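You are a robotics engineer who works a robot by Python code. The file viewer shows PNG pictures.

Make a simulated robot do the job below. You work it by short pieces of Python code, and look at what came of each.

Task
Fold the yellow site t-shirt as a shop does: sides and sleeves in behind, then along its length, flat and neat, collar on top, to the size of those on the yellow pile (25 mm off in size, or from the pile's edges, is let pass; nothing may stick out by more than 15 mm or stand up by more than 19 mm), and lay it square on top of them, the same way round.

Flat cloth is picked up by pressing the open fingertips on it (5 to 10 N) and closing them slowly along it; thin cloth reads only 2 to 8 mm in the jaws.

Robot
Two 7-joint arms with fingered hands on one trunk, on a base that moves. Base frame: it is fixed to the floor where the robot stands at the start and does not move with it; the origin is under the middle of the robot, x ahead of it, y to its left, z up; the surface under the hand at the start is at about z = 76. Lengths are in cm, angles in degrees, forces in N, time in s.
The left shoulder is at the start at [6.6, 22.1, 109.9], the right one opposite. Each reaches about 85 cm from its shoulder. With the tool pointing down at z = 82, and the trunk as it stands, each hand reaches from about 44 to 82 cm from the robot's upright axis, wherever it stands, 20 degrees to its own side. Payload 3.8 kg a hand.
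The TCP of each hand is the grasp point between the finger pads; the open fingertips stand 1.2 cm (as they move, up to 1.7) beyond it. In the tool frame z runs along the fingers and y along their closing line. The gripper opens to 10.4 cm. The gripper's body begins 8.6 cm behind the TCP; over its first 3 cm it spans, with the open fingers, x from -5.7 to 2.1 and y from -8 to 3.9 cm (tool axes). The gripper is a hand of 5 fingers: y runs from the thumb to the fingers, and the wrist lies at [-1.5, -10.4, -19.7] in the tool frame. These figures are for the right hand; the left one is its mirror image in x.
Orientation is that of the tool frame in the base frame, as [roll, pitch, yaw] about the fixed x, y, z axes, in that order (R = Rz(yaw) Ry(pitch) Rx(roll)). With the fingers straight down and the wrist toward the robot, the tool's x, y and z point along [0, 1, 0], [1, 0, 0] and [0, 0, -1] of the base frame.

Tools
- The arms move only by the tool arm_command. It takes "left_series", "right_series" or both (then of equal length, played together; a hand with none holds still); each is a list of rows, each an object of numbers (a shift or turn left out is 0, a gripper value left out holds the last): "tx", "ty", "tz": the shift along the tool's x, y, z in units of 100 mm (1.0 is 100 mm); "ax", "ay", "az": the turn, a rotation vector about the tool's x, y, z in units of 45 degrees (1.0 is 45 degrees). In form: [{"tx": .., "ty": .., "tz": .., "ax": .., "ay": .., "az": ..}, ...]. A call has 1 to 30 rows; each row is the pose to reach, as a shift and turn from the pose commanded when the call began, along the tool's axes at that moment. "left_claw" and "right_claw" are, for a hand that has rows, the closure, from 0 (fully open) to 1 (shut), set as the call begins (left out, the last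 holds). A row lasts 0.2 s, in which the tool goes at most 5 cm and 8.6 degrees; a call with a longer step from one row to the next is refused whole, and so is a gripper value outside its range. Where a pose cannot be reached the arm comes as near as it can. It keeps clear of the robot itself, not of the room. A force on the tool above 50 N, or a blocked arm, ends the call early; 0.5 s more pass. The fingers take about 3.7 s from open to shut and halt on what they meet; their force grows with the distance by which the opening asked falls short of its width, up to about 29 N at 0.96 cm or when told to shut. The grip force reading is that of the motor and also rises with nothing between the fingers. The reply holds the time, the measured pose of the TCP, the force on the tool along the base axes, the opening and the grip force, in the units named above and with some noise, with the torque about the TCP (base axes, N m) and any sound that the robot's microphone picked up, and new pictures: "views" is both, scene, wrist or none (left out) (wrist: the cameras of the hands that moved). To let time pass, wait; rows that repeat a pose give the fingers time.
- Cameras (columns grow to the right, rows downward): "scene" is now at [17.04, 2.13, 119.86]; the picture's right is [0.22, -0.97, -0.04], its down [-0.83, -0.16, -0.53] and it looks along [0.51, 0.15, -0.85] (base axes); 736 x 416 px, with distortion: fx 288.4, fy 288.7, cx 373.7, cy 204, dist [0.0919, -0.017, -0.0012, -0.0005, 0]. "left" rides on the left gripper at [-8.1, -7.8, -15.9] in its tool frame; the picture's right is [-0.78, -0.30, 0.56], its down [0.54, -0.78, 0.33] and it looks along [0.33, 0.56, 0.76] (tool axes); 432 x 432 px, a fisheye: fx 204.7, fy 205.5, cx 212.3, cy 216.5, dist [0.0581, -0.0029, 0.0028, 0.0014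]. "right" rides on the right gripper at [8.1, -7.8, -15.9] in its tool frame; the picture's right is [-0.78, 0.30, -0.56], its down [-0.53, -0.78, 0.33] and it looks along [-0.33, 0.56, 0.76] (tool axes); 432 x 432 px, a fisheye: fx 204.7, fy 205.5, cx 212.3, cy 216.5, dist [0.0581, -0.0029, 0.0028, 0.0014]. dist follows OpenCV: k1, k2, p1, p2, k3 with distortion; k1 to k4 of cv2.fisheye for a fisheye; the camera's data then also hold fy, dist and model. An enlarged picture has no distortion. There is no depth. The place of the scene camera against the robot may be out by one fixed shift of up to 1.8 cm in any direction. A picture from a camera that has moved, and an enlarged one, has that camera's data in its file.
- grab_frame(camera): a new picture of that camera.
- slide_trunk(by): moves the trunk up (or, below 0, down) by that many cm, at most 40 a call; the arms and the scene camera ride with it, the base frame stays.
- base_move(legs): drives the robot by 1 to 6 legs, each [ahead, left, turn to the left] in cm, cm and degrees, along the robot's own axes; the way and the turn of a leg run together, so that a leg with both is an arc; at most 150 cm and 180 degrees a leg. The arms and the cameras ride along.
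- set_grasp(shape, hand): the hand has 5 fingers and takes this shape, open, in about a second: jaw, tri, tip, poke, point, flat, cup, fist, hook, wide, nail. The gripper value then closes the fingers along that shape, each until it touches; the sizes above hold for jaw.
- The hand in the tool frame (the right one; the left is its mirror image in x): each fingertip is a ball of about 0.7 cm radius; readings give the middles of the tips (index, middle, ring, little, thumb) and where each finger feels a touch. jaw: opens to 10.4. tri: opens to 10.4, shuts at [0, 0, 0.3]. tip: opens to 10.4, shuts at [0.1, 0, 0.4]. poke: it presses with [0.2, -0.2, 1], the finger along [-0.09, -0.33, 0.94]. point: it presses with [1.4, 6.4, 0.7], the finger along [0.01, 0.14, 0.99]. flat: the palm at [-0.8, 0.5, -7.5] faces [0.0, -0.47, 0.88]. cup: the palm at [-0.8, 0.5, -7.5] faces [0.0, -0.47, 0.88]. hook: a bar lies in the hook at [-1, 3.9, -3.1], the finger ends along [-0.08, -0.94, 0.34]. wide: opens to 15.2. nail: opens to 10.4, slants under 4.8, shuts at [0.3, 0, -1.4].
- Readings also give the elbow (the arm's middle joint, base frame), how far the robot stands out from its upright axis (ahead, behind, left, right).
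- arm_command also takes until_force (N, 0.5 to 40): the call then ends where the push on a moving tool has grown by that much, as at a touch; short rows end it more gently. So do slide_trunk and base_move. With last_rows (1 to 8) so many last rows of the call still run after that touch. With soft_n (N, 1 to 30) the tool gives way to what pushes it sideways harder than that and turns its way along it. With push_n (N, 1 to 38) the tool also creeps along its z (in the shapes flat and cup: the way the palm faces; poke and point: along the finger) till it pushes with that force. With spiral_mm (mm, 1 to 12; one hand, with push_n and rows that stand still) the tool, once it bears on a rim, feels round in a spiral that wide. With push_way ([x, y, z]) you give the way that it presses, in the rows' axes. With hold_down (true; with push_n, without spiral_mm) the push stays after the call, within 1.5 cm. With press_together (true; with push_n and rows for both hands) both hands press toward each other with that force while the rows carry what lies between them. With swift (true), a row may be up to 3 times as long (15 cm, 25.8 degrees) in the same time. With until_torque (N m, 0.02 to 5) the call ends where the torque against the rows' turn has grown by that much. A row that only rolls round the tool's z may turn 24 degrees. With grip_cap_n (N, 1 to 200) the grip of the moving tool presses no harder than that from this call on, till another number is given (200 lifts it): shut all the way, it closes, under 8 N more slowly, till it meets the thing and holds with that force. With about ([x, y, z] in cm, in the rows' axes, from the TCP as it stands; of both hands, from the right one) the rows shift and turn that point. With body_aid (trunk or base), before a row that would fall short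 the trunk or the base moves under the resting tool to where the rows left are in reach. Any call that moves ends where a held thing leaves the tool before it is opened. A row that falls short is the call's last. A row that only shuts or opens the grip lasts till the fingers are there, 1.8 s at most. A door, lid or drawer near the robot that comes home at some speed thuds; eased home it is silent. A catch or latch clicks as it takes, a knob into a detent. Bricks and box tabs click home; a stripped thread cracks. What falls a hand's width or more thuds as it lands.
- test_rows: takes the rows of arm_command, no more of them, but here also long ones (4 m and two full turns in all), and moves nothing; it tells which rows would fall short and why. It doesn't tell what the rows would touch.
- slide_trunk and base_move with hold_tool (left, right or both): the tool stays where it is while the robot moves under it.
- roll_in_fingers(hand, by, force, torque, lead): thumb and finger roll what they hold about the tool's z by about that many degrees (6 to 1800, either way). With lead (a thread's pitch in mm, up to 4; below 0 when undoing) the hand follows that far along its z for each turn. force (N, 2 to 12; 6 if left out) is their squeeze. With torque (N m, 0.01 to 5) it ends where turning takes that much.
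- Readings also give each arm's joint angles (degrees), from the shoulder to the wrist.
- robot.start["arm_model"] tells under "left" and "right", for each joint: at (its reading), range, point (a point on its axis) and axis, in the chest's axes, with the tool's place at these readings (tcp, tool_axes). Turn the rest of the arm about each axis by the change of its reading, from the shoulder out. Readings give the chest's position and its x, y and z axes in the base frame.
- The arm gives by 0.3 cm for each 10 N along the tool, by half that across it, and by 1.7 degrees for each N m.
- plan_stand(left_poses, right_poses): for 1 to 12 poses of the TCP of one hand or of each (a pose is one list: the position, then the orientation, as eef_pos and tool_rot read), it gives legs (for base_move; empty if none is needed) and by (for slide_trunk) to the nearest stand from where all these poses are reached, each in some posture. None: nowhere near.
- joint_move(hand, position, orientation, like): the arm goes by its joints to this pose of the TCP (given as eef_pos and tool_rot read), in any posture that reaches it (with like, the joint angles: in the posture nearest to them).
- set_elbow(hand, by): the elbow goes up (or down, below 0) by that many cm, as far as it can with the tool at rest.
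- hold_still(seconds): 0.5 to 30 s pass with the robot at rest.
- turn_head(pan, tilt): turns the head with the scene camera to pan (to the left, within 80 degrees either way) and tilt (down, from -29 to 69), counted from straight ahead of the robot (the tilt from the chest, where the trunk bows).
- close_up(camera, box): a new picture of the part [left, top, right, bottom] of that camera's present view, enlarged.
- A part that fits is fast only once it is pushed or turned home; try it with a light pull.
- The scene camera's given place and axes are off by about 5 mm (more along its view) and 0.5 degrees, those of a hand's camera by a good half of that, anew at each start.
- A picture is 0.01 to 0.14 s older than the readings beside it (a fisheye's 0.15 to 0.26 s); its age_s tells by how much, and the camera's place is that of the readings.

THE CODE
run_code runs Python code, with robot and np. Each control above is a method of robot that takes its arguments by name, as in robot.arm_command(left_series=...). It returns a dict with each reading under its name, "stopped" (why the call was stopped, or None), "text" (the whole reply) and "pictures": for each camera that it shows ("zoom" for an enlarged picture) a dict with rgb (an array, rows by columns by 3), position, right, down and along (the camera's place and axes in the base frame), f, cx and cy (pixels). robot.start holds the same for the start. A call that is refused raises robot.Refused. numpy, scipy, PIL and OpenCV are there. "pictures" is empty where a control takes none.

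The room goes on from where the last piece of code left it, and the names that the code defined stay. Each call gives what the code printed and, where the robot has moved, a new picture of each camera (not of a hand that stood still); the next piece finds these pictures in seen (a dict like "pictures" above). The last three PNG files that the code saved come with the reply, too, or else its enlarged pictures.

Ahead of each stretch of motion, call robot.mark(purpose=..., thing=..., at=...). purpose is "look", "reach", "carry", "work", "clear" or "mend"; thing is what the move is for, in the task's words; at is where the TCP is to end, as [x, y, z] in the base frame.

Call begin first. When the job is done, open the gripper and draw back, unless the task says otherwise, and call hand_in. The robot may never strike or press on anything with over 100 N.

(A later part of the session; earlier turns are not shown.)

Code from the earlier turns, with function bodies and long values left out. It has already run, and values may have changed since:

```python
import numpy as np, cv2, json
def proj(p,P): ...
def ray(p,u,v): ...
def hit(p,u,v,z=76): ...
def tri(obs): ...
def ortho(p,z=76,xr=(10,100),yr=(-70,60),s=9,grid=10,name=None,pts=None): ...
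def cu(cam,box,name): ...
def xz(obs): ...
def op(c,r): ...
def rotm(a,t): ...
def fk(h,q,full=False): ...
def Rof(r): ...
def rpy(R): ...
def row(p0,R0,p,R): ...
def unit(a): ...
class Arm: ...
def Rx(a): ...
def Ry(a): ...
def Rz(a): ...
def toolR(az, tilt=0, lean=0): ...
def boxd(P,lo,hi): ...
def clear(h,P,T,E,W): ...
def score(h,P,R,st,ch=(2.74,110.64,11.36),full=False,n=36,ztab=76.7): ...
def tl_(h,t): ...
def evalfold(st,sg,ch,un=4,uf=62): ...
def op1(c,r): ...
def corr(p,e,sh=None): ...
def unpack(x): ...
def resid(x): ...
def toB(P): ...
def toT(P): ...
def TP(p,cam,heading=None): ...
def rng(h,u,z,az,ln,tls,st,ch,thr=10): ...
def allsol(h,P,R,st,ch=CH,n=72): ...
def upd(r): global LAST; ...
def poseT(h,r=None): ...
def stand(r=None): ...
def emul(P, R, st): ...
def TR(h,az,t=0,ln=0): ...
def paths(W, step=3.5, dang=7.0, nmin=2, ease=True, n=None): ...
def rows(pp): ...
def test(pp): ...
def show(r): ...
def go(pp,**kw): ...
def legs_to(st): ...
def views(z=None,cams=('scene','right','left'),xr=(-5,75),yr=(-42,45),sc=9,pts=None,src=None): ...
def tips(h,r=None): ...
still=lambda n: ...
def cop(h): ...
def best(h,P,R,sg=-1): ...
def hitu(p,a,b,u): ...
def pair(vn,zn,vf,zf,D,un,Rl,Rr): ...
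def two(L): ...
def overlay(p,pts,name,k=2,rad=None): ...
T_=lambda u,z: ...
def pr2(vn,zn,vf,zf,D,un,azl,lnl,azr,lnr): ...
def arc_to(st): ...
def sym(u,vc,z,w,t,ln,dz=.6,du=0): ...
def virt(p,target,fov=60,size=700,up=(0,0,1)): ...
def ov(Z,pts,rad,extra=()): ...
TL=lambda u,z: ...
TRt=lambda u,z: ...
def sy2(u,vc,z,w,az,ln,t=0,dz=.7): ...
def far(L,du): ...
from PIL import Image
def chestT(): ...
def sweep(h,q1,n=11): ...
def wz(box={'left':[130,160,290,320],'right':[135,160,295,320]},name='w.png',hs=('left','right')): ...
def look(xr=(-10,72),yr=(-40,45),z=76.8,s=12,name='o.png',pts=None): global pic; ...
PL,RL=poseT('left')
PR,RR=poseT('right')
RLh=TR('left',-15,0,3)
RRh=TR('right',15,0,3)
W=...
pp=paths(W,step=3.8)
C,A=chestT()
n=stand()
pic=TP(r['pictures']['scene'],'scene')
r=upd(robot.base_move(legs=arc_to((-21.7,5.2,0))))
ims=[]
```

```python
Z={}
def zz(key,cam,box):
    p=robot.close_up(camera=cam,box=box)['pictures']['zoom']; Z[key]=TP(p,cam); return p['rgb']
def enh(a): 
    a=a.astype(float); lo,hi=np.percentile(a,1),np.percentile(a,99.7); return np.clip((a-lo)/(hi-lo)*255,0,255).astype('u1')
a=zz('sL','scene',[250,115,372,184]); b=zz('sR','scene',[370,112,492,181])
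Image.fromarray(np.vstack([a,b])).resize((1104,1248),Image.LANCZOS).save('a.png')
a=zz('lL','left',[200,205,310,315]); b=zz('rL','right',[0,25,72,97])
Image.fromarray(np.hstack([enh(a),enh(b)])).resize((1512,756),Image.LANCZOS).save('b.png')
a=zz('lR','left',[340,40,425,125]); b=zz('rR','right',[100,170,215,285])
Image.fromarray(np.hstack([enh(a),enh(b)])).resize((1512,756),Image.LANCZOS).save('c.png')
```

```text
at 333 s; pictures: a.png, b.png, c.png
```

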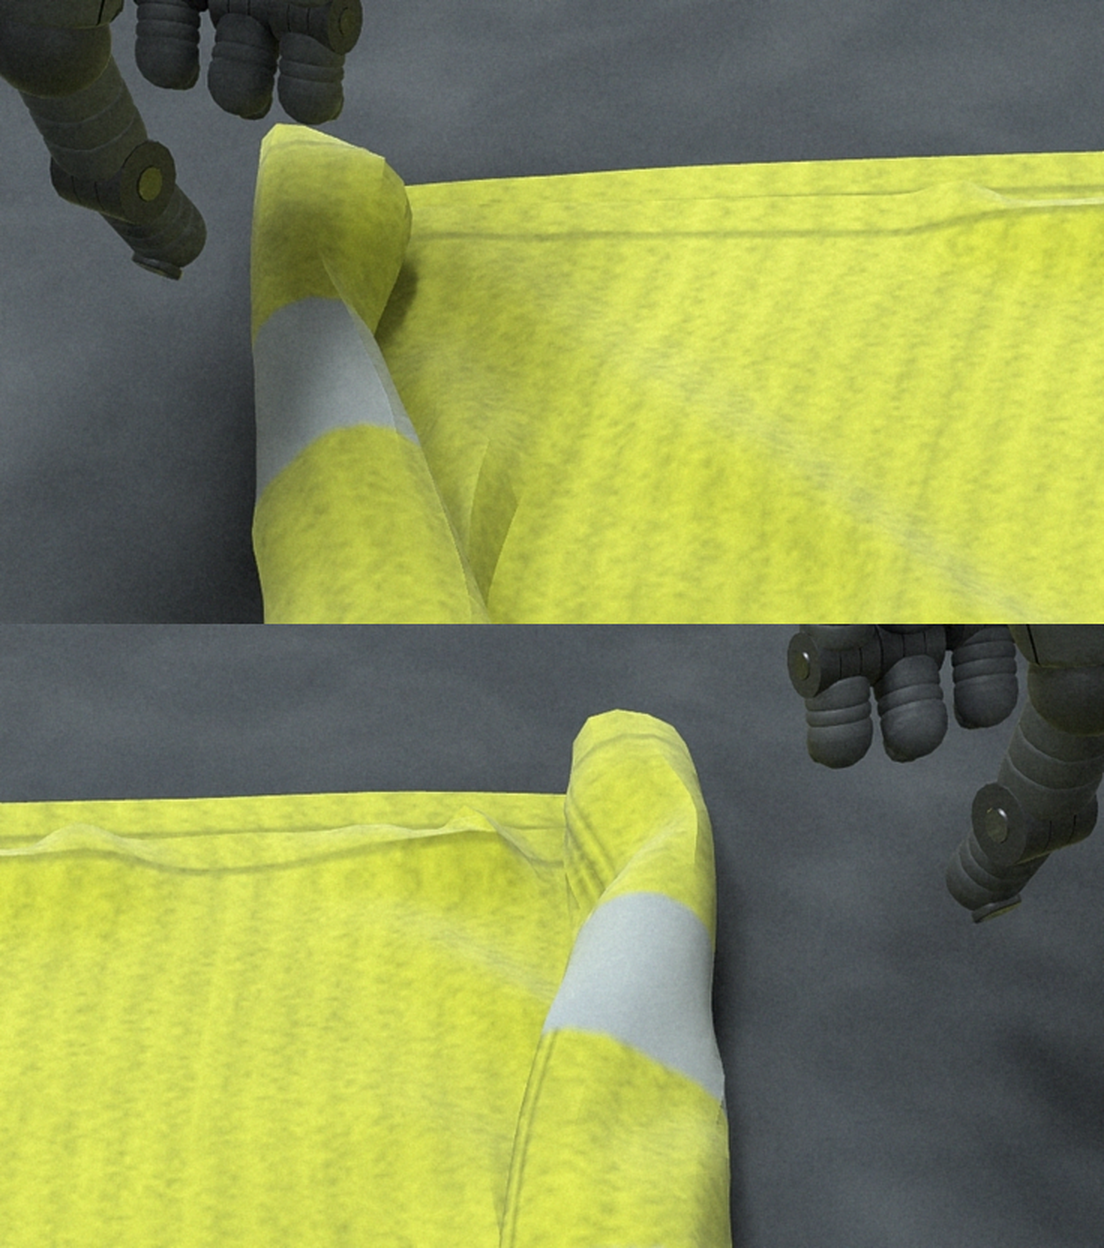

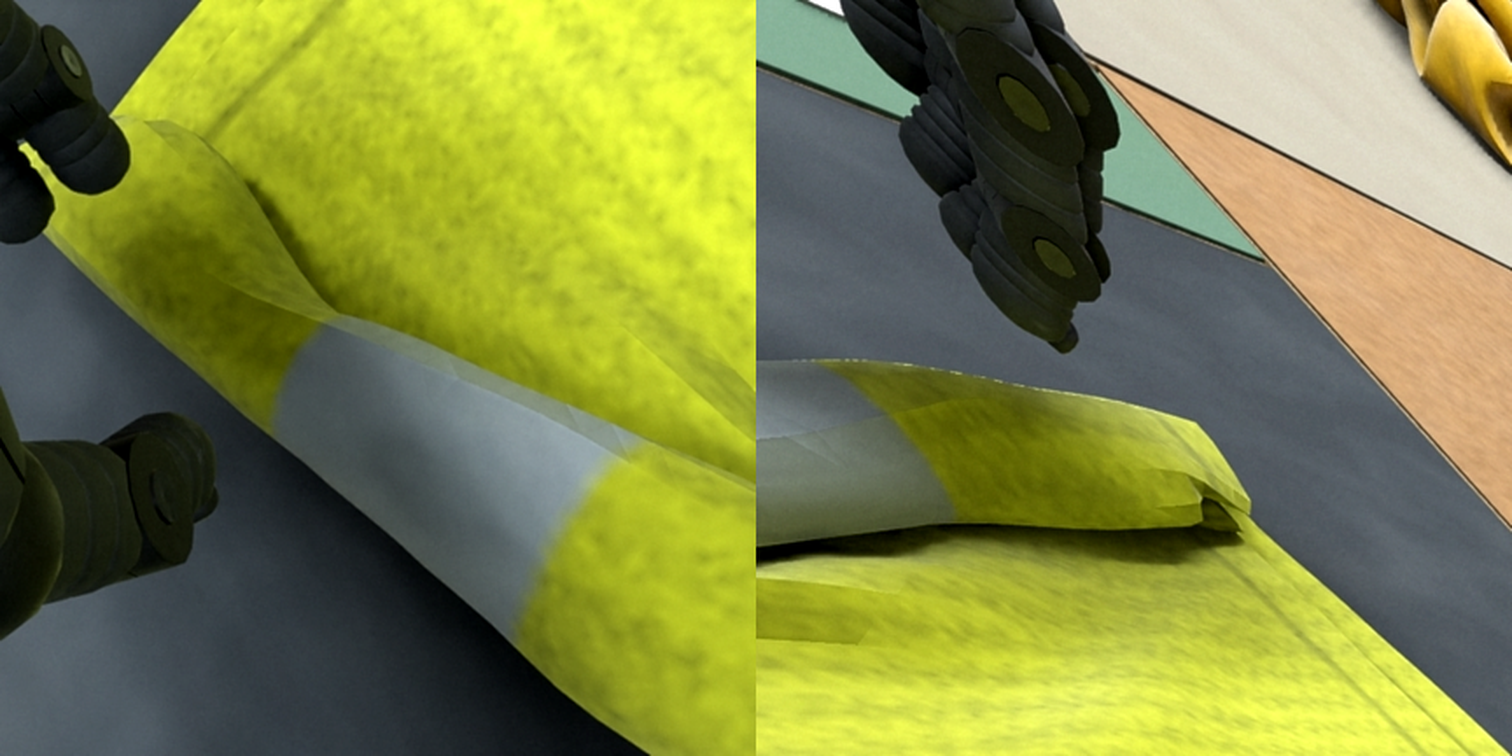

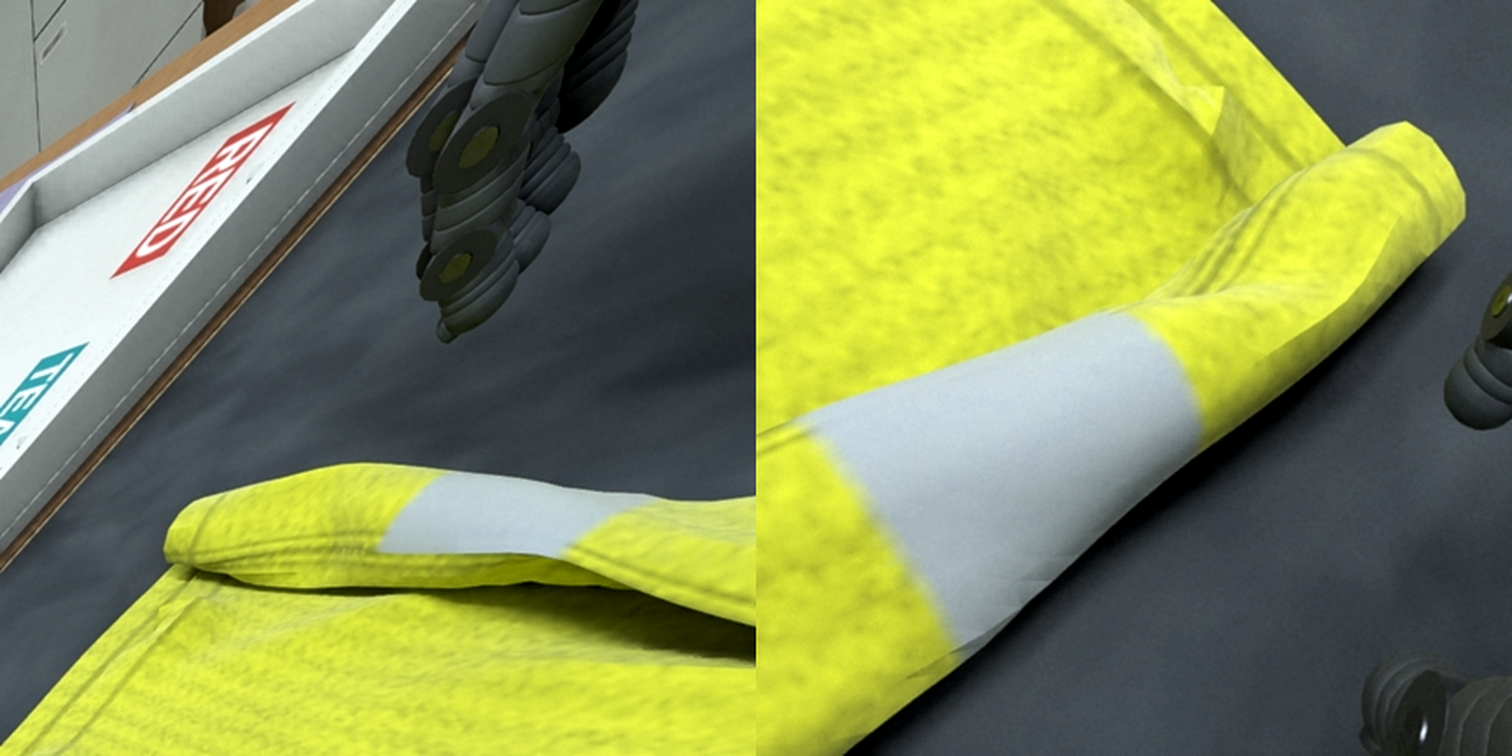

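```python
k=1/1.5; kk=432/756
# scroll ends, seen from two cameras each
print(tri([(Z['sL'],275*k,125*k),(Z['rL'],(1197-756)*kk,420*kk)]), tri([(Z['sL'],385*k,158*k),(Z['lL'],175*kk,122*kk),(Z['rL'],(1250-756)*kk,500*kk)]))
print('L band far inner',tri([(Z['sL'],342*k,300*k),(Z['lL'],325*kk,325*kk),(Z['rL'],(890-756)*kk,413*kk)]))
print('R end',tri([(Z['sR'],617*k,(711-624)*k),(Z['rR'],(1405-756)*kk,122*kk),(Z['lR'],190*kk,505*kk)]))
print('R band near inner',tri([(Z['sR'],545*k,(1033-624)*k),(Z['rR'],(808-756)*kk,425*kk),(Z['lR'],565*kk,550*kk)]))
RLk=TR('left',5,0,-1); RRk=TR('right',-5,0,0.3)
pp=paths({'left':[((52.3,20.6,81.0),RLk)],'right':[((53.6,-9.5,81.6),RRk)]},step=2,dang=5); print(test(pp)); assert 'every row' in test(pp)
go(pp,left_claw=0.6,right_claw=0.6)
for h,yr,z in(('left',(10,30),77.7),('right',(-20,0),78.4)):
    p=TP(robot.grab_frame(camera=h)['pictures'][h],h); ortho(p,z=z,xr=(40,64),yr=yr,s=34,grid=2,name=h+'.png',pts=tips(h))
cu('scene',[260,90,480,214],'b.png');
```

```text
(array([57.1734986 , 23.46663357, 78.85807907]), [0.29, 0.29]) (array([55.46048969, 20.206699  , 78.61209079]), [0.26, 1.11, 1.07])
L band far inner (array([48.80294172, 20.07192055, 79.56596454]), [0.14, 0.31, 0.38])
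R end (array([ 58.26655365, -10.26718984,  79.15809495]), [0.32, 0.47, 0.58])
R band near inner (array([45.68261967, -7.03174371, 79.08379068]), [0.27, 0.18, 0.43])
every row is in reach
t 334.6 stopped: None stand [-21.8   4.5   0.3] chest 104.06
  left [52.3  20.57 80.93] z-axis [-0.02  0.   -1.  ] F [ 0.6 -0.1 -0.2] gap 4.18 grip 0.0 q [ 74.  13. -30.  67.  19. -82.  26.]
  right [53.65 -9.55 81.58] z-axis [ 0.01 -0.   -1.  ] F [-0.5 -0.2  0.1] gap 4.03 grip 0.1 q [ 83.  17. -47.  62.  30. -76.  35.]
   left joints allow a turn about the tool's z of : [60.0, -60.0]
   right joints allow a turn about the tool's z of : [50.0, -60.0]
at 335 s; pictures: scene, right, left, left.png, right.png, b.png
```

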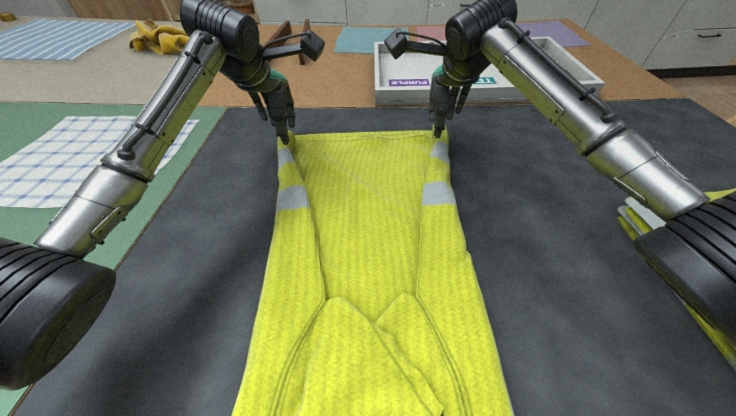

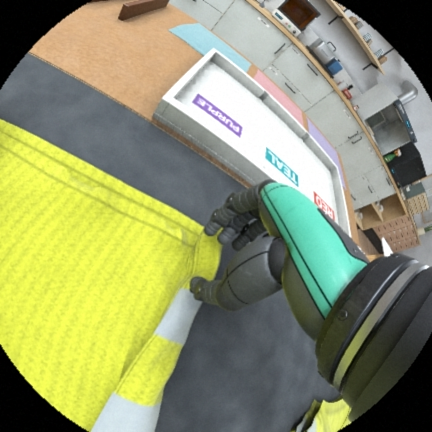

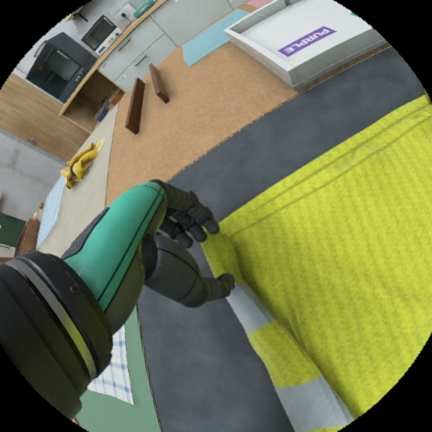

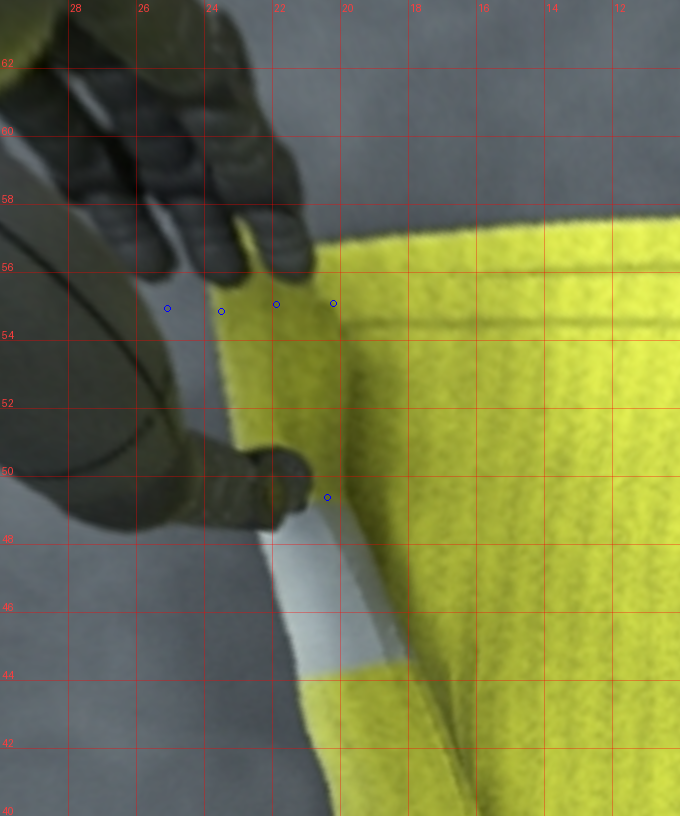

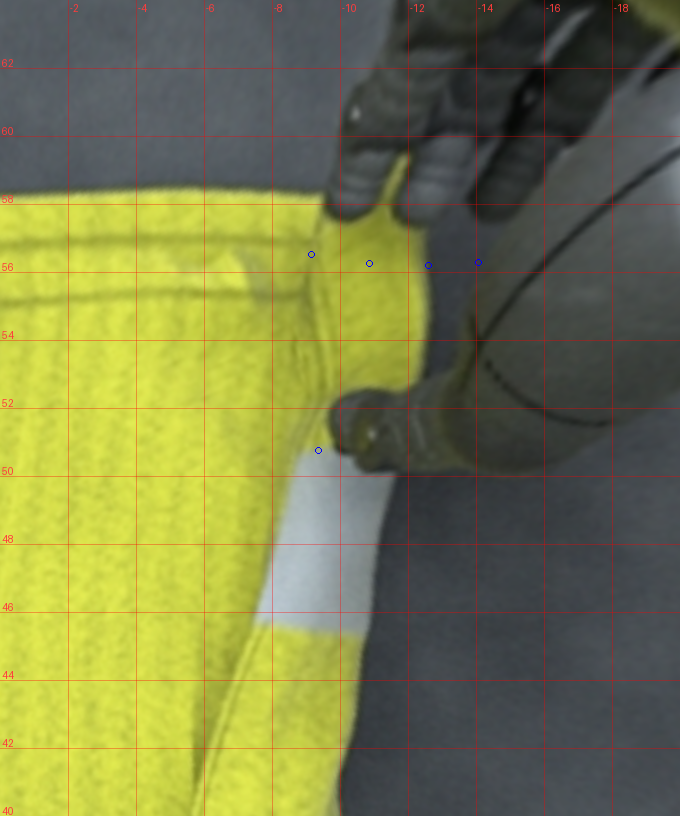

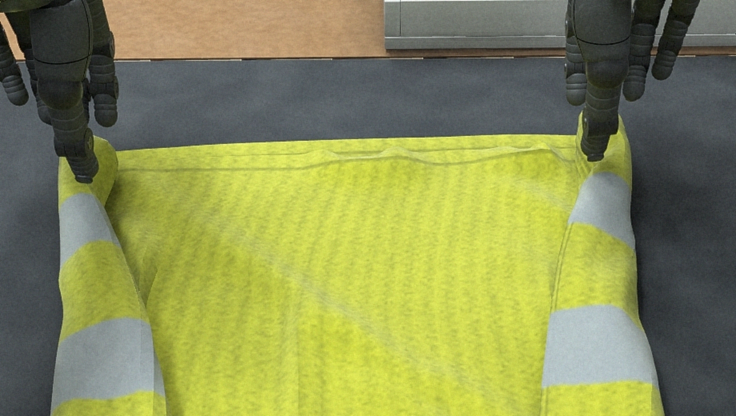

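```python
PL=np.array([52.4,21.1,77.9]); PR=np.array([53.6,-10.0,78.5])
pp=paths({'left':[(PL+[0,0,1.8],RLk),(PL,RLk)],'right':[(PR+[0,0,1.8],RRk),(PR,RRk)]},step=1.0); assert 'every row' in test(pp); go(pp)
r=go({'left':[(PL,RLk)]*6,'right':[(PR,RRk)]*6},push_n=3.5); print(cop('left'),cop('right'))
wz(box={'left':[150,170,310,330],'right':[115,170,275,330]})
```

```text
t 336.2 stopped: None stand [-21.8   4.5   0.3] chest 104.06
  left [52.42 21.06 77.92] z-axis [-0.02 -0.01 -1.  ] F [ 0.6 -0.5  0.7] gap 4.18 grip 0.0 q [ 71.  13. -30.  66.  18. -78.  25.]
  right [53.64 -9.99 78.47] z-axis [ 0.01 -0.   -1.  ] F [-0.3 -0.3  0.6] gap 4.05 grip 0.1 q [ 80.  18. -47.  62.  29. -73.  35.]
   left joints allow a turn about the tool's z of : [60.0, -60.0]
   right joints allow a turn about the tool's z of : [50.0, -60.0]
t 338.0 stopped: None stand [-21.8   4.5   0.3] chest 104.06
  left [52.43 21.08 77.63] z-axis [-0.01 -0.   -1.  ] F [ 0.2 -0.8  2.9] gap 4.05 grip 0.0 q [ 71.  13. -30.  66.  18. -78.  26.]
  right [ 53.48 -10.01  78.11] z-axis [ 0.    0.01 -1.  ] F [ 0.1 -0.1  2. ] gap 4.13 grip 0.1 q [ 79.  18. -47.  62.  30. -73.  34.]
   left_mean force : [0.33, -0.75, 2.05]
   right_mean force : [0.01, -0.09, 1.47]
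   left joints allow a turn about the tool's z of : [60.0, -60.0]
   right joints allow a turn about the tool's z of : [50.0, -60.0]
[-0.7  2.7] [-1.8  2.3]
at 338 s; pictures: scene, right, left, w.png
```

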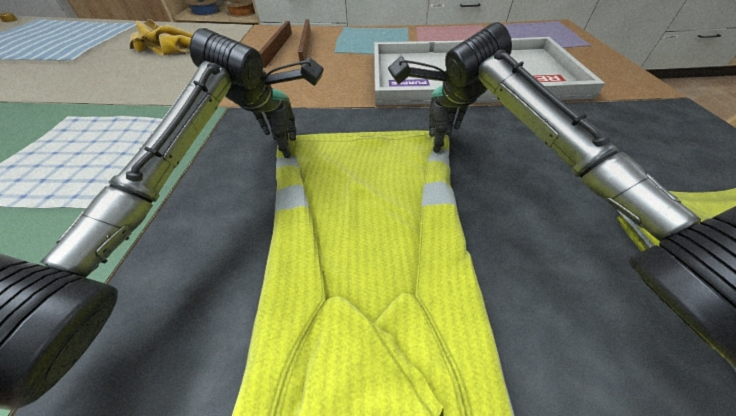

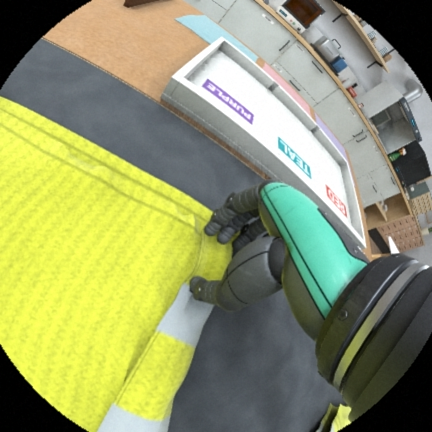

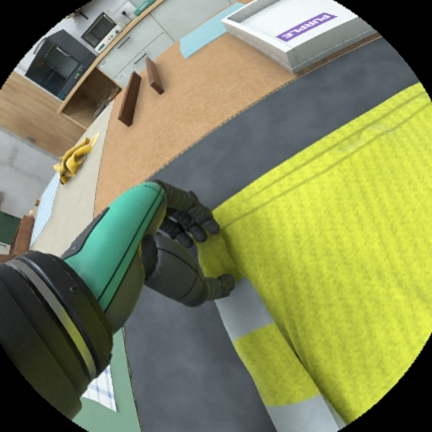

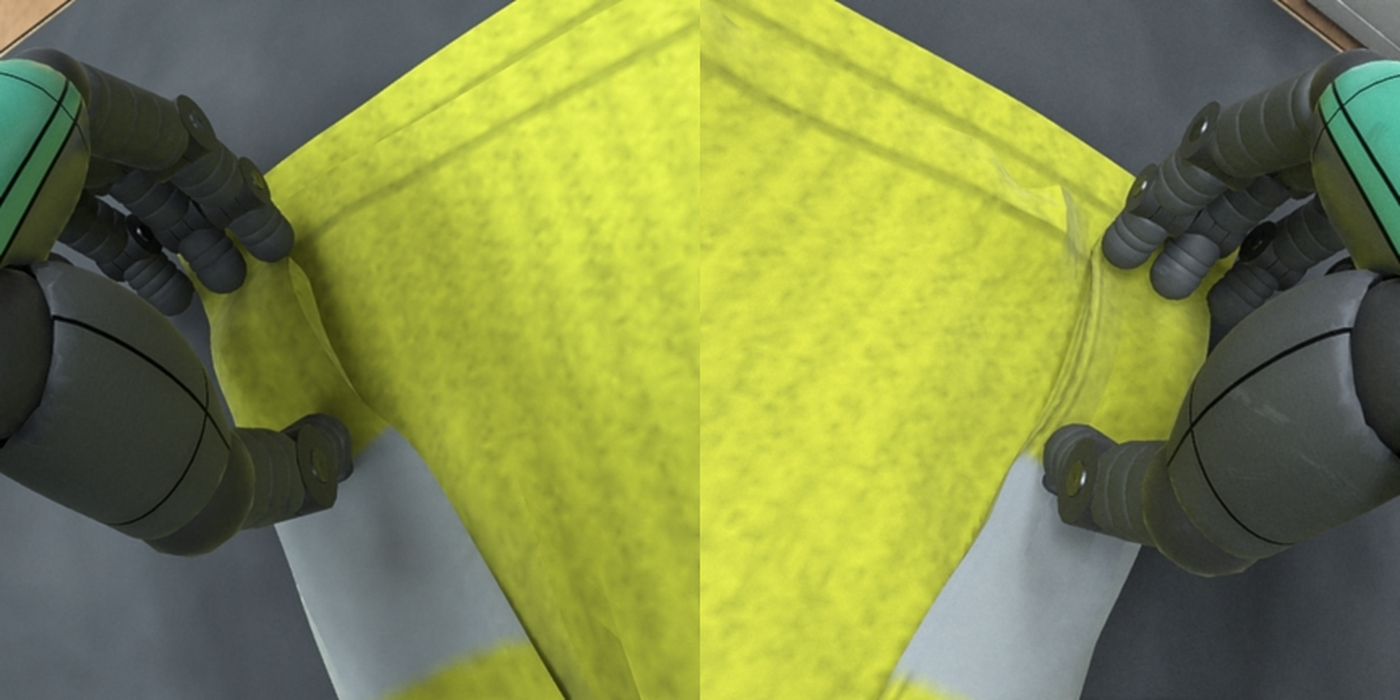

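```python
PL[2]=77.62; PR[2]=78.08
r=go({'left':[(PL,RLk)]*14,'right':[(PR,RRk)]*14},push_n=3.5,left_claw=1,right_claw=1,grip_cap_n=5)
robot.mark(purpose='work',thing='lower sides of the yellow t-shirt, folded in',at=toB(np.array([54,8,78])).tolist())
pp=paths({'left':[(PL+[0,0.3,3.2],RLk)],'right':[(PR+[0,-0.3,3.2],RRk)]},step=1.2); assert 'every row' in test(pp); go(pp)
wz(box={'left':[150,170,340,360],'right':[85,170,275,360]})
cu('scene',[240,90,500,237],'b.png');
```

```text
t 341.1 stopped: None stand [-21.8   4.5   0.3] chest 104.06
  left [52.41 21.14 77.74] z-axis [-0.02  0.   -1.  ] F [ 1.7 -0.2  3.5] gap 0.0 grip 5.1 q [ 71.  13. -30.  66.  18. -78.  26.]
  right [53.58 -9.96 77.88] z-axis [ 0. -0. -1.] F [-0.7 -0.4  3.1] gap 0.0 grip 4.7 q [ 80.  17. -47.  61.  29. -72.  34.]
   left_mean force : [1.77, -0.57, 3.64]
   right_mean force : [-0.08, -0.05, 2.87]
   left joints allow a turn about the tool's z of : [60.0, -60.0]
   right joints allow a turn about the tool's z of : [50.0, -60.0]
t 343.3 stopped: None stand [-21.8   4.5   0.3] chest 104.05
  left [52.4  21.42 80.53] z-axis [-0.02 -0.01 -1.  ] F [ 0.3 -0.5 -0.4] gap 0.0 grip 5.2 q [ 74.  14. -29.  67.  19. -81.  24.]
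  right [ 53.69 -10.29  81.14] z-axis [ 0.01 -0.   -1.  ] F [-0.2 -0.1  0.1] gap 0.0 grip 4.6 q [ 82.  18. -46.  63.  30. -76.  34.]
   left joints allow a turn about the tool's z of : [60.0, -60.0]
   right joints allow a turn about the tool's z of : [50.0, -60.0]
at 344 s; pictures: scene, right, left, w.png, b.png
```

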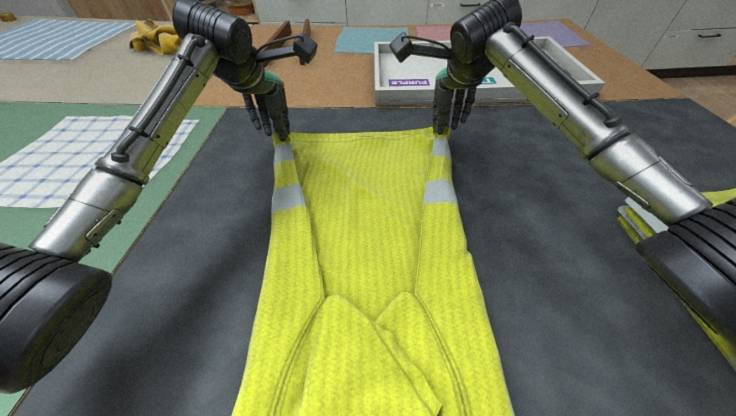

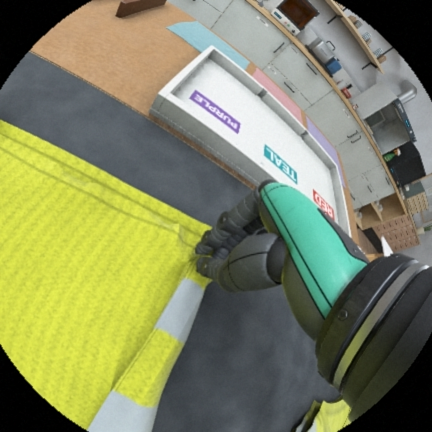

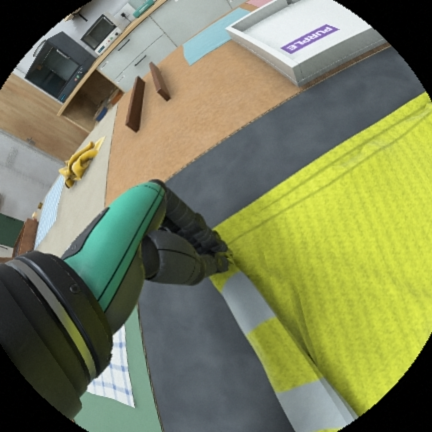

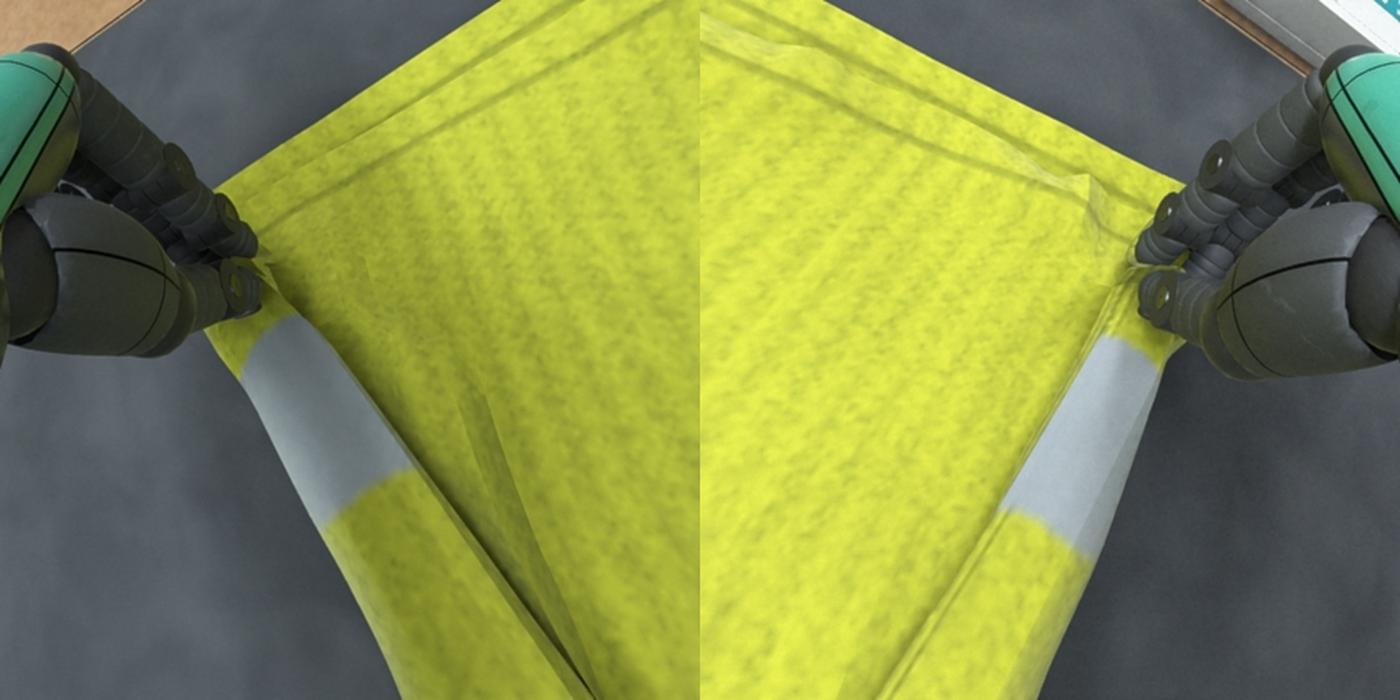

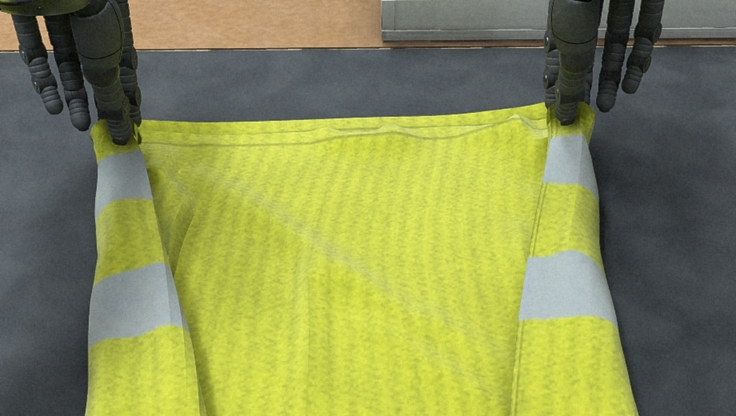

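```python
W={'left':[((52.1,22.3,81.2),RLk),((51.8,23.0,81.5),RLk)],'right':[((53.0,-13,81.7),RRk),((52.2,-15.2,82),RRk)]}
pp=paths(W,step=0.6); assert 'every row' in test(pp); go(pp,grip_cap_n=2.5)
wz(box={'left':[150,170,340,360],'right':[85,170,275,360]})
cu('scene',[240,90,500,237],'b.png');
```

```text
t 346.1 stopped: None stand [-21.8   4.5   0.3] chest 104.07
  left [51.82 22.97 81.55] z-axis [-0.02 -0.01 -1.  ] F [ 0.5 -0.7 -0.3] gap 0.0 grip 2.3 q [ 73.  16. -28.  70.  20. -83.  24.]
  right [ 52.18 -15.23  81.97] z-axis [ 0. -0. -1.] F [-0.1  0.3  0.2] gap 0.0 grip 2.7 q [ 79.  25. -43.  70.  33. -78.  30.]
   left joints allow a turn about the tool's z of : [70.0, -70.0]
   right joints allow a turn about the tool's z of : [70.0, -70.0]
at 346 s; pictures: scene, right, left, w.png, b.png
```

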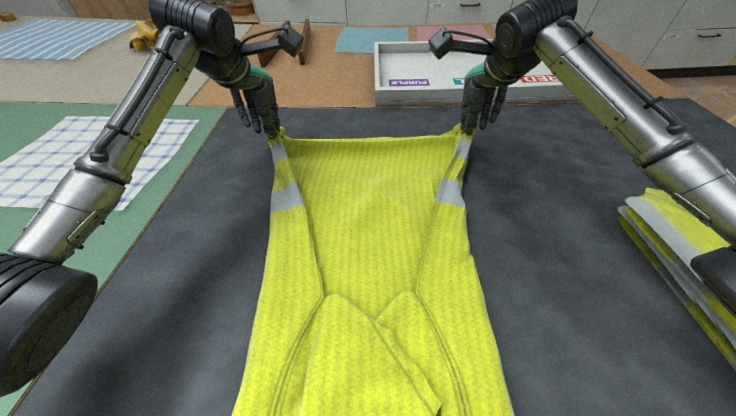

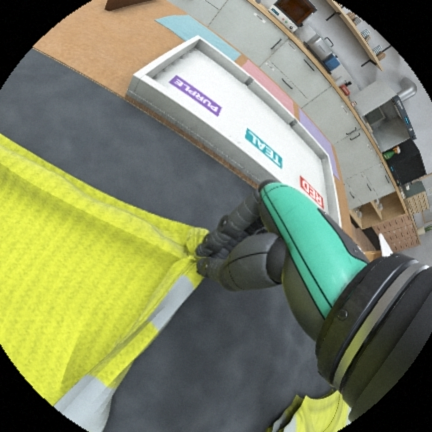

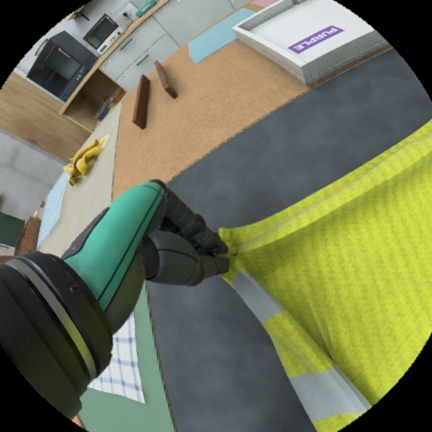

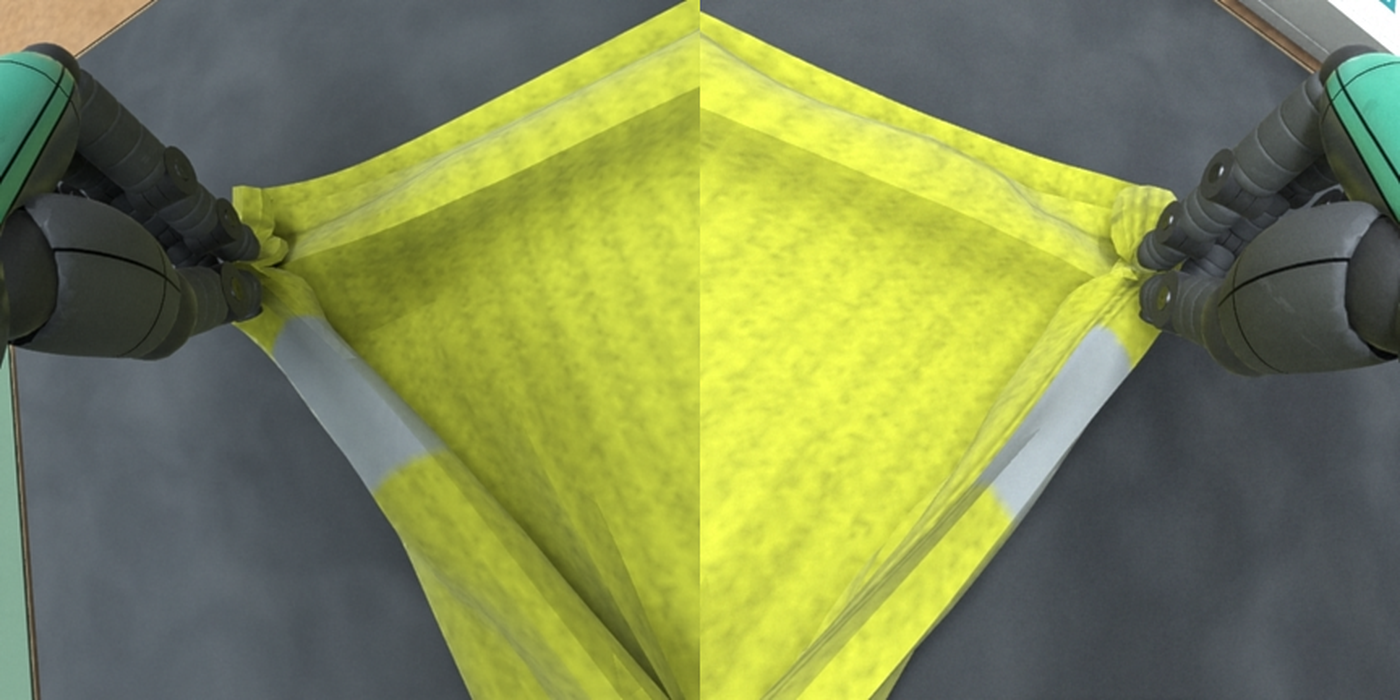

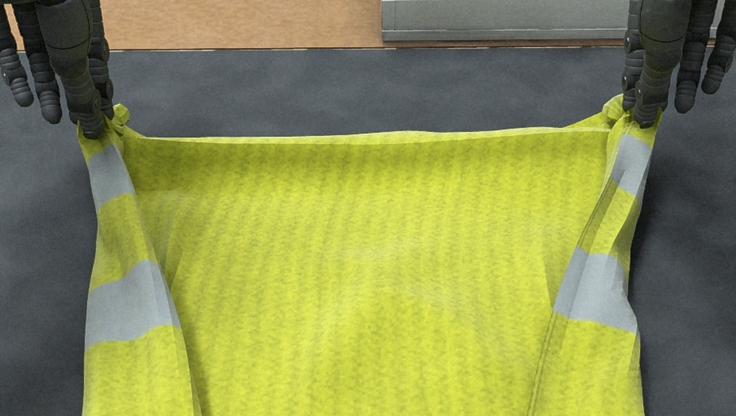

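```python
W={'left':[((51.2,24.9,81.3),RLk)],'right':[((51.4,-17.2,81.8),RRk)]}
pp=paths(W,step=0.45); assert 'every row' in test(pp); go(pp)
wz(box={'left':[170,190,310,330],'right':[115,190,255,330]})
cu('scene',[240,90,500,237],'b.png');
```

```text
t 348.0 stopped: None stand [-21.8   4.5   0.3] chest 104.07
  left [51.14 24.92 81.3 ] z-axis [-0.02  0.   -1.  ] F [ 0.3 -1.2 -0.3] gap 0.0 grip 2.3 q [ 71.  18. -26.  72.  21. -84.  23.]
  right [ 51.35 -17.19  81.74] z-axis [ 0. -0. -1.] F [-0.4  0.6  0.2] gap 0.0 grip 2.6 q [ 77.  28. -41.  73.  34. -78.  30.]
   left joints allow a turn about the tool's z of : [70.0, -70.0]
   right joints allow a turn about the tool's z of : [80.0, -70.0]
at 348 s; pictures: scene, right, left, w.png, b.png
```

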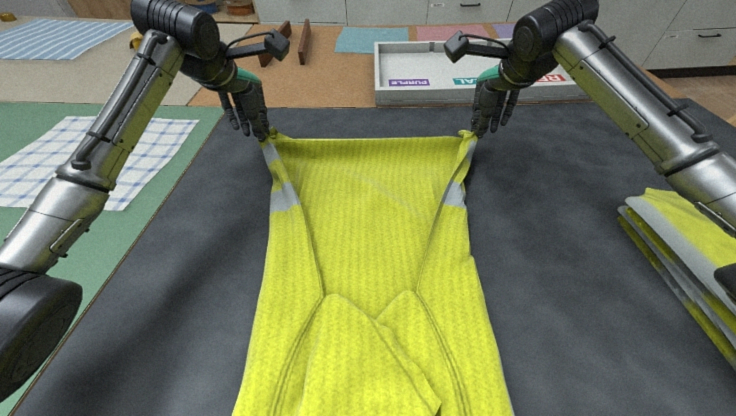

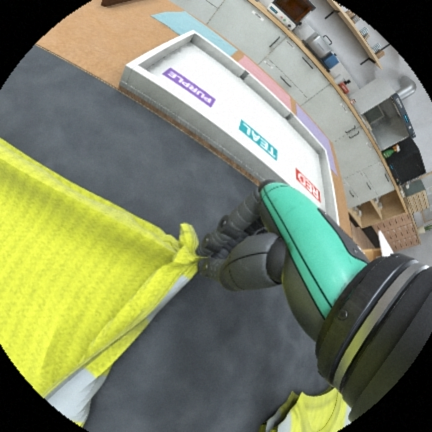

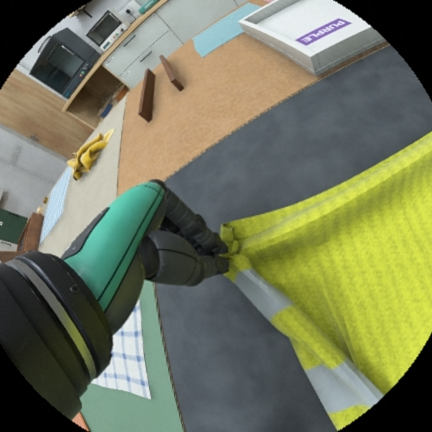

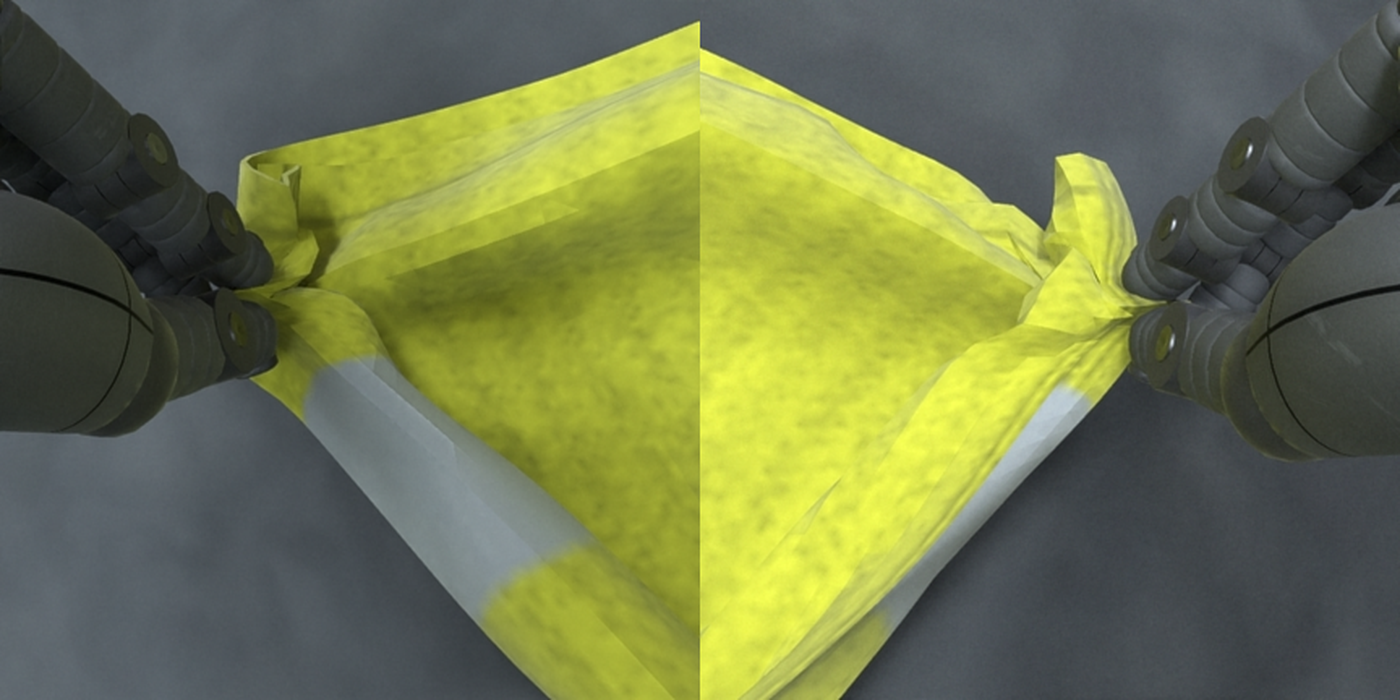

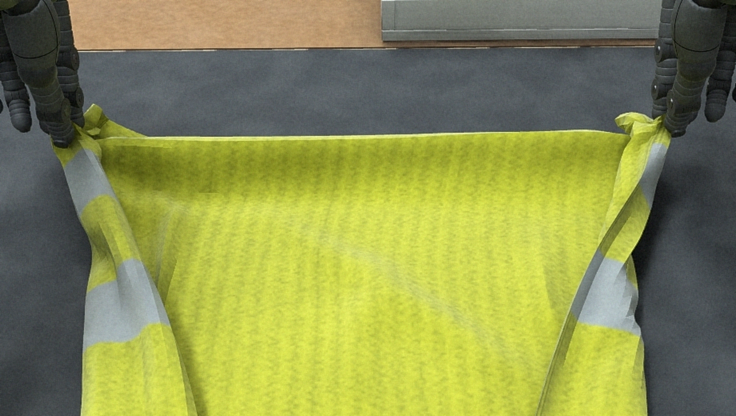

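```python
def LR(a,ln=-1): return TR('left',a,0,ln)
def RR_(a,ln=0.3): return TR('right',a,0,ln)
W={'left':[((52.5,20.5,82.8),LR(-4)),((53.8,15.5,81.8),LR(-14)),((54.4,12.3,79.5),LR(-21))],
   'right':[((52.7,-12.8,83.3),RR_(4)),((54.0,-7.8,82.3),RR_(14)),((54.6,-4.7,80.0),RR_(21))]}
pp=paths(W,step=1.4,dang=4); print(len(pp['left']),test(pp)); assert 'every row' in test(pp); go(pp,grip_cap_n=6)
look(xr=(15,70),yr=(-25,35),s=17)
wz(box={'left':[100,150,350,400],'right':[75,150,325,400]})
cu('scene',[240,90,500,237],'b.png');
```

```text
13 every row is in reach
t 351.5 stopped: None stand [-21.8   4.5   0.3] chest 104.07
  left [54.44 12.26 79.54] z-axis [-0.01  0.   -1.  ] F [-0.   0.1  0. ] gap 0.0 grip 5.9 q [ 80.   4. -30.  50.  30. -70.  -0.]
  right [54.74 -4.72 80.14] z-axis [ 0.01  0.   -1.  ] F [-0.2 -0.7  0.7] gap 0.0 grip 6.4 q [ 84.  11. -43.  51.  43. -67.   4.]
   left joints allow a turn about the tool's z of : [30.0, -60.0]
   right joints allow a turn about the tool's z of : [60.0, -30.0]
at 352 s; pictures: scene, right, left, o.png, w.png, b.png
```

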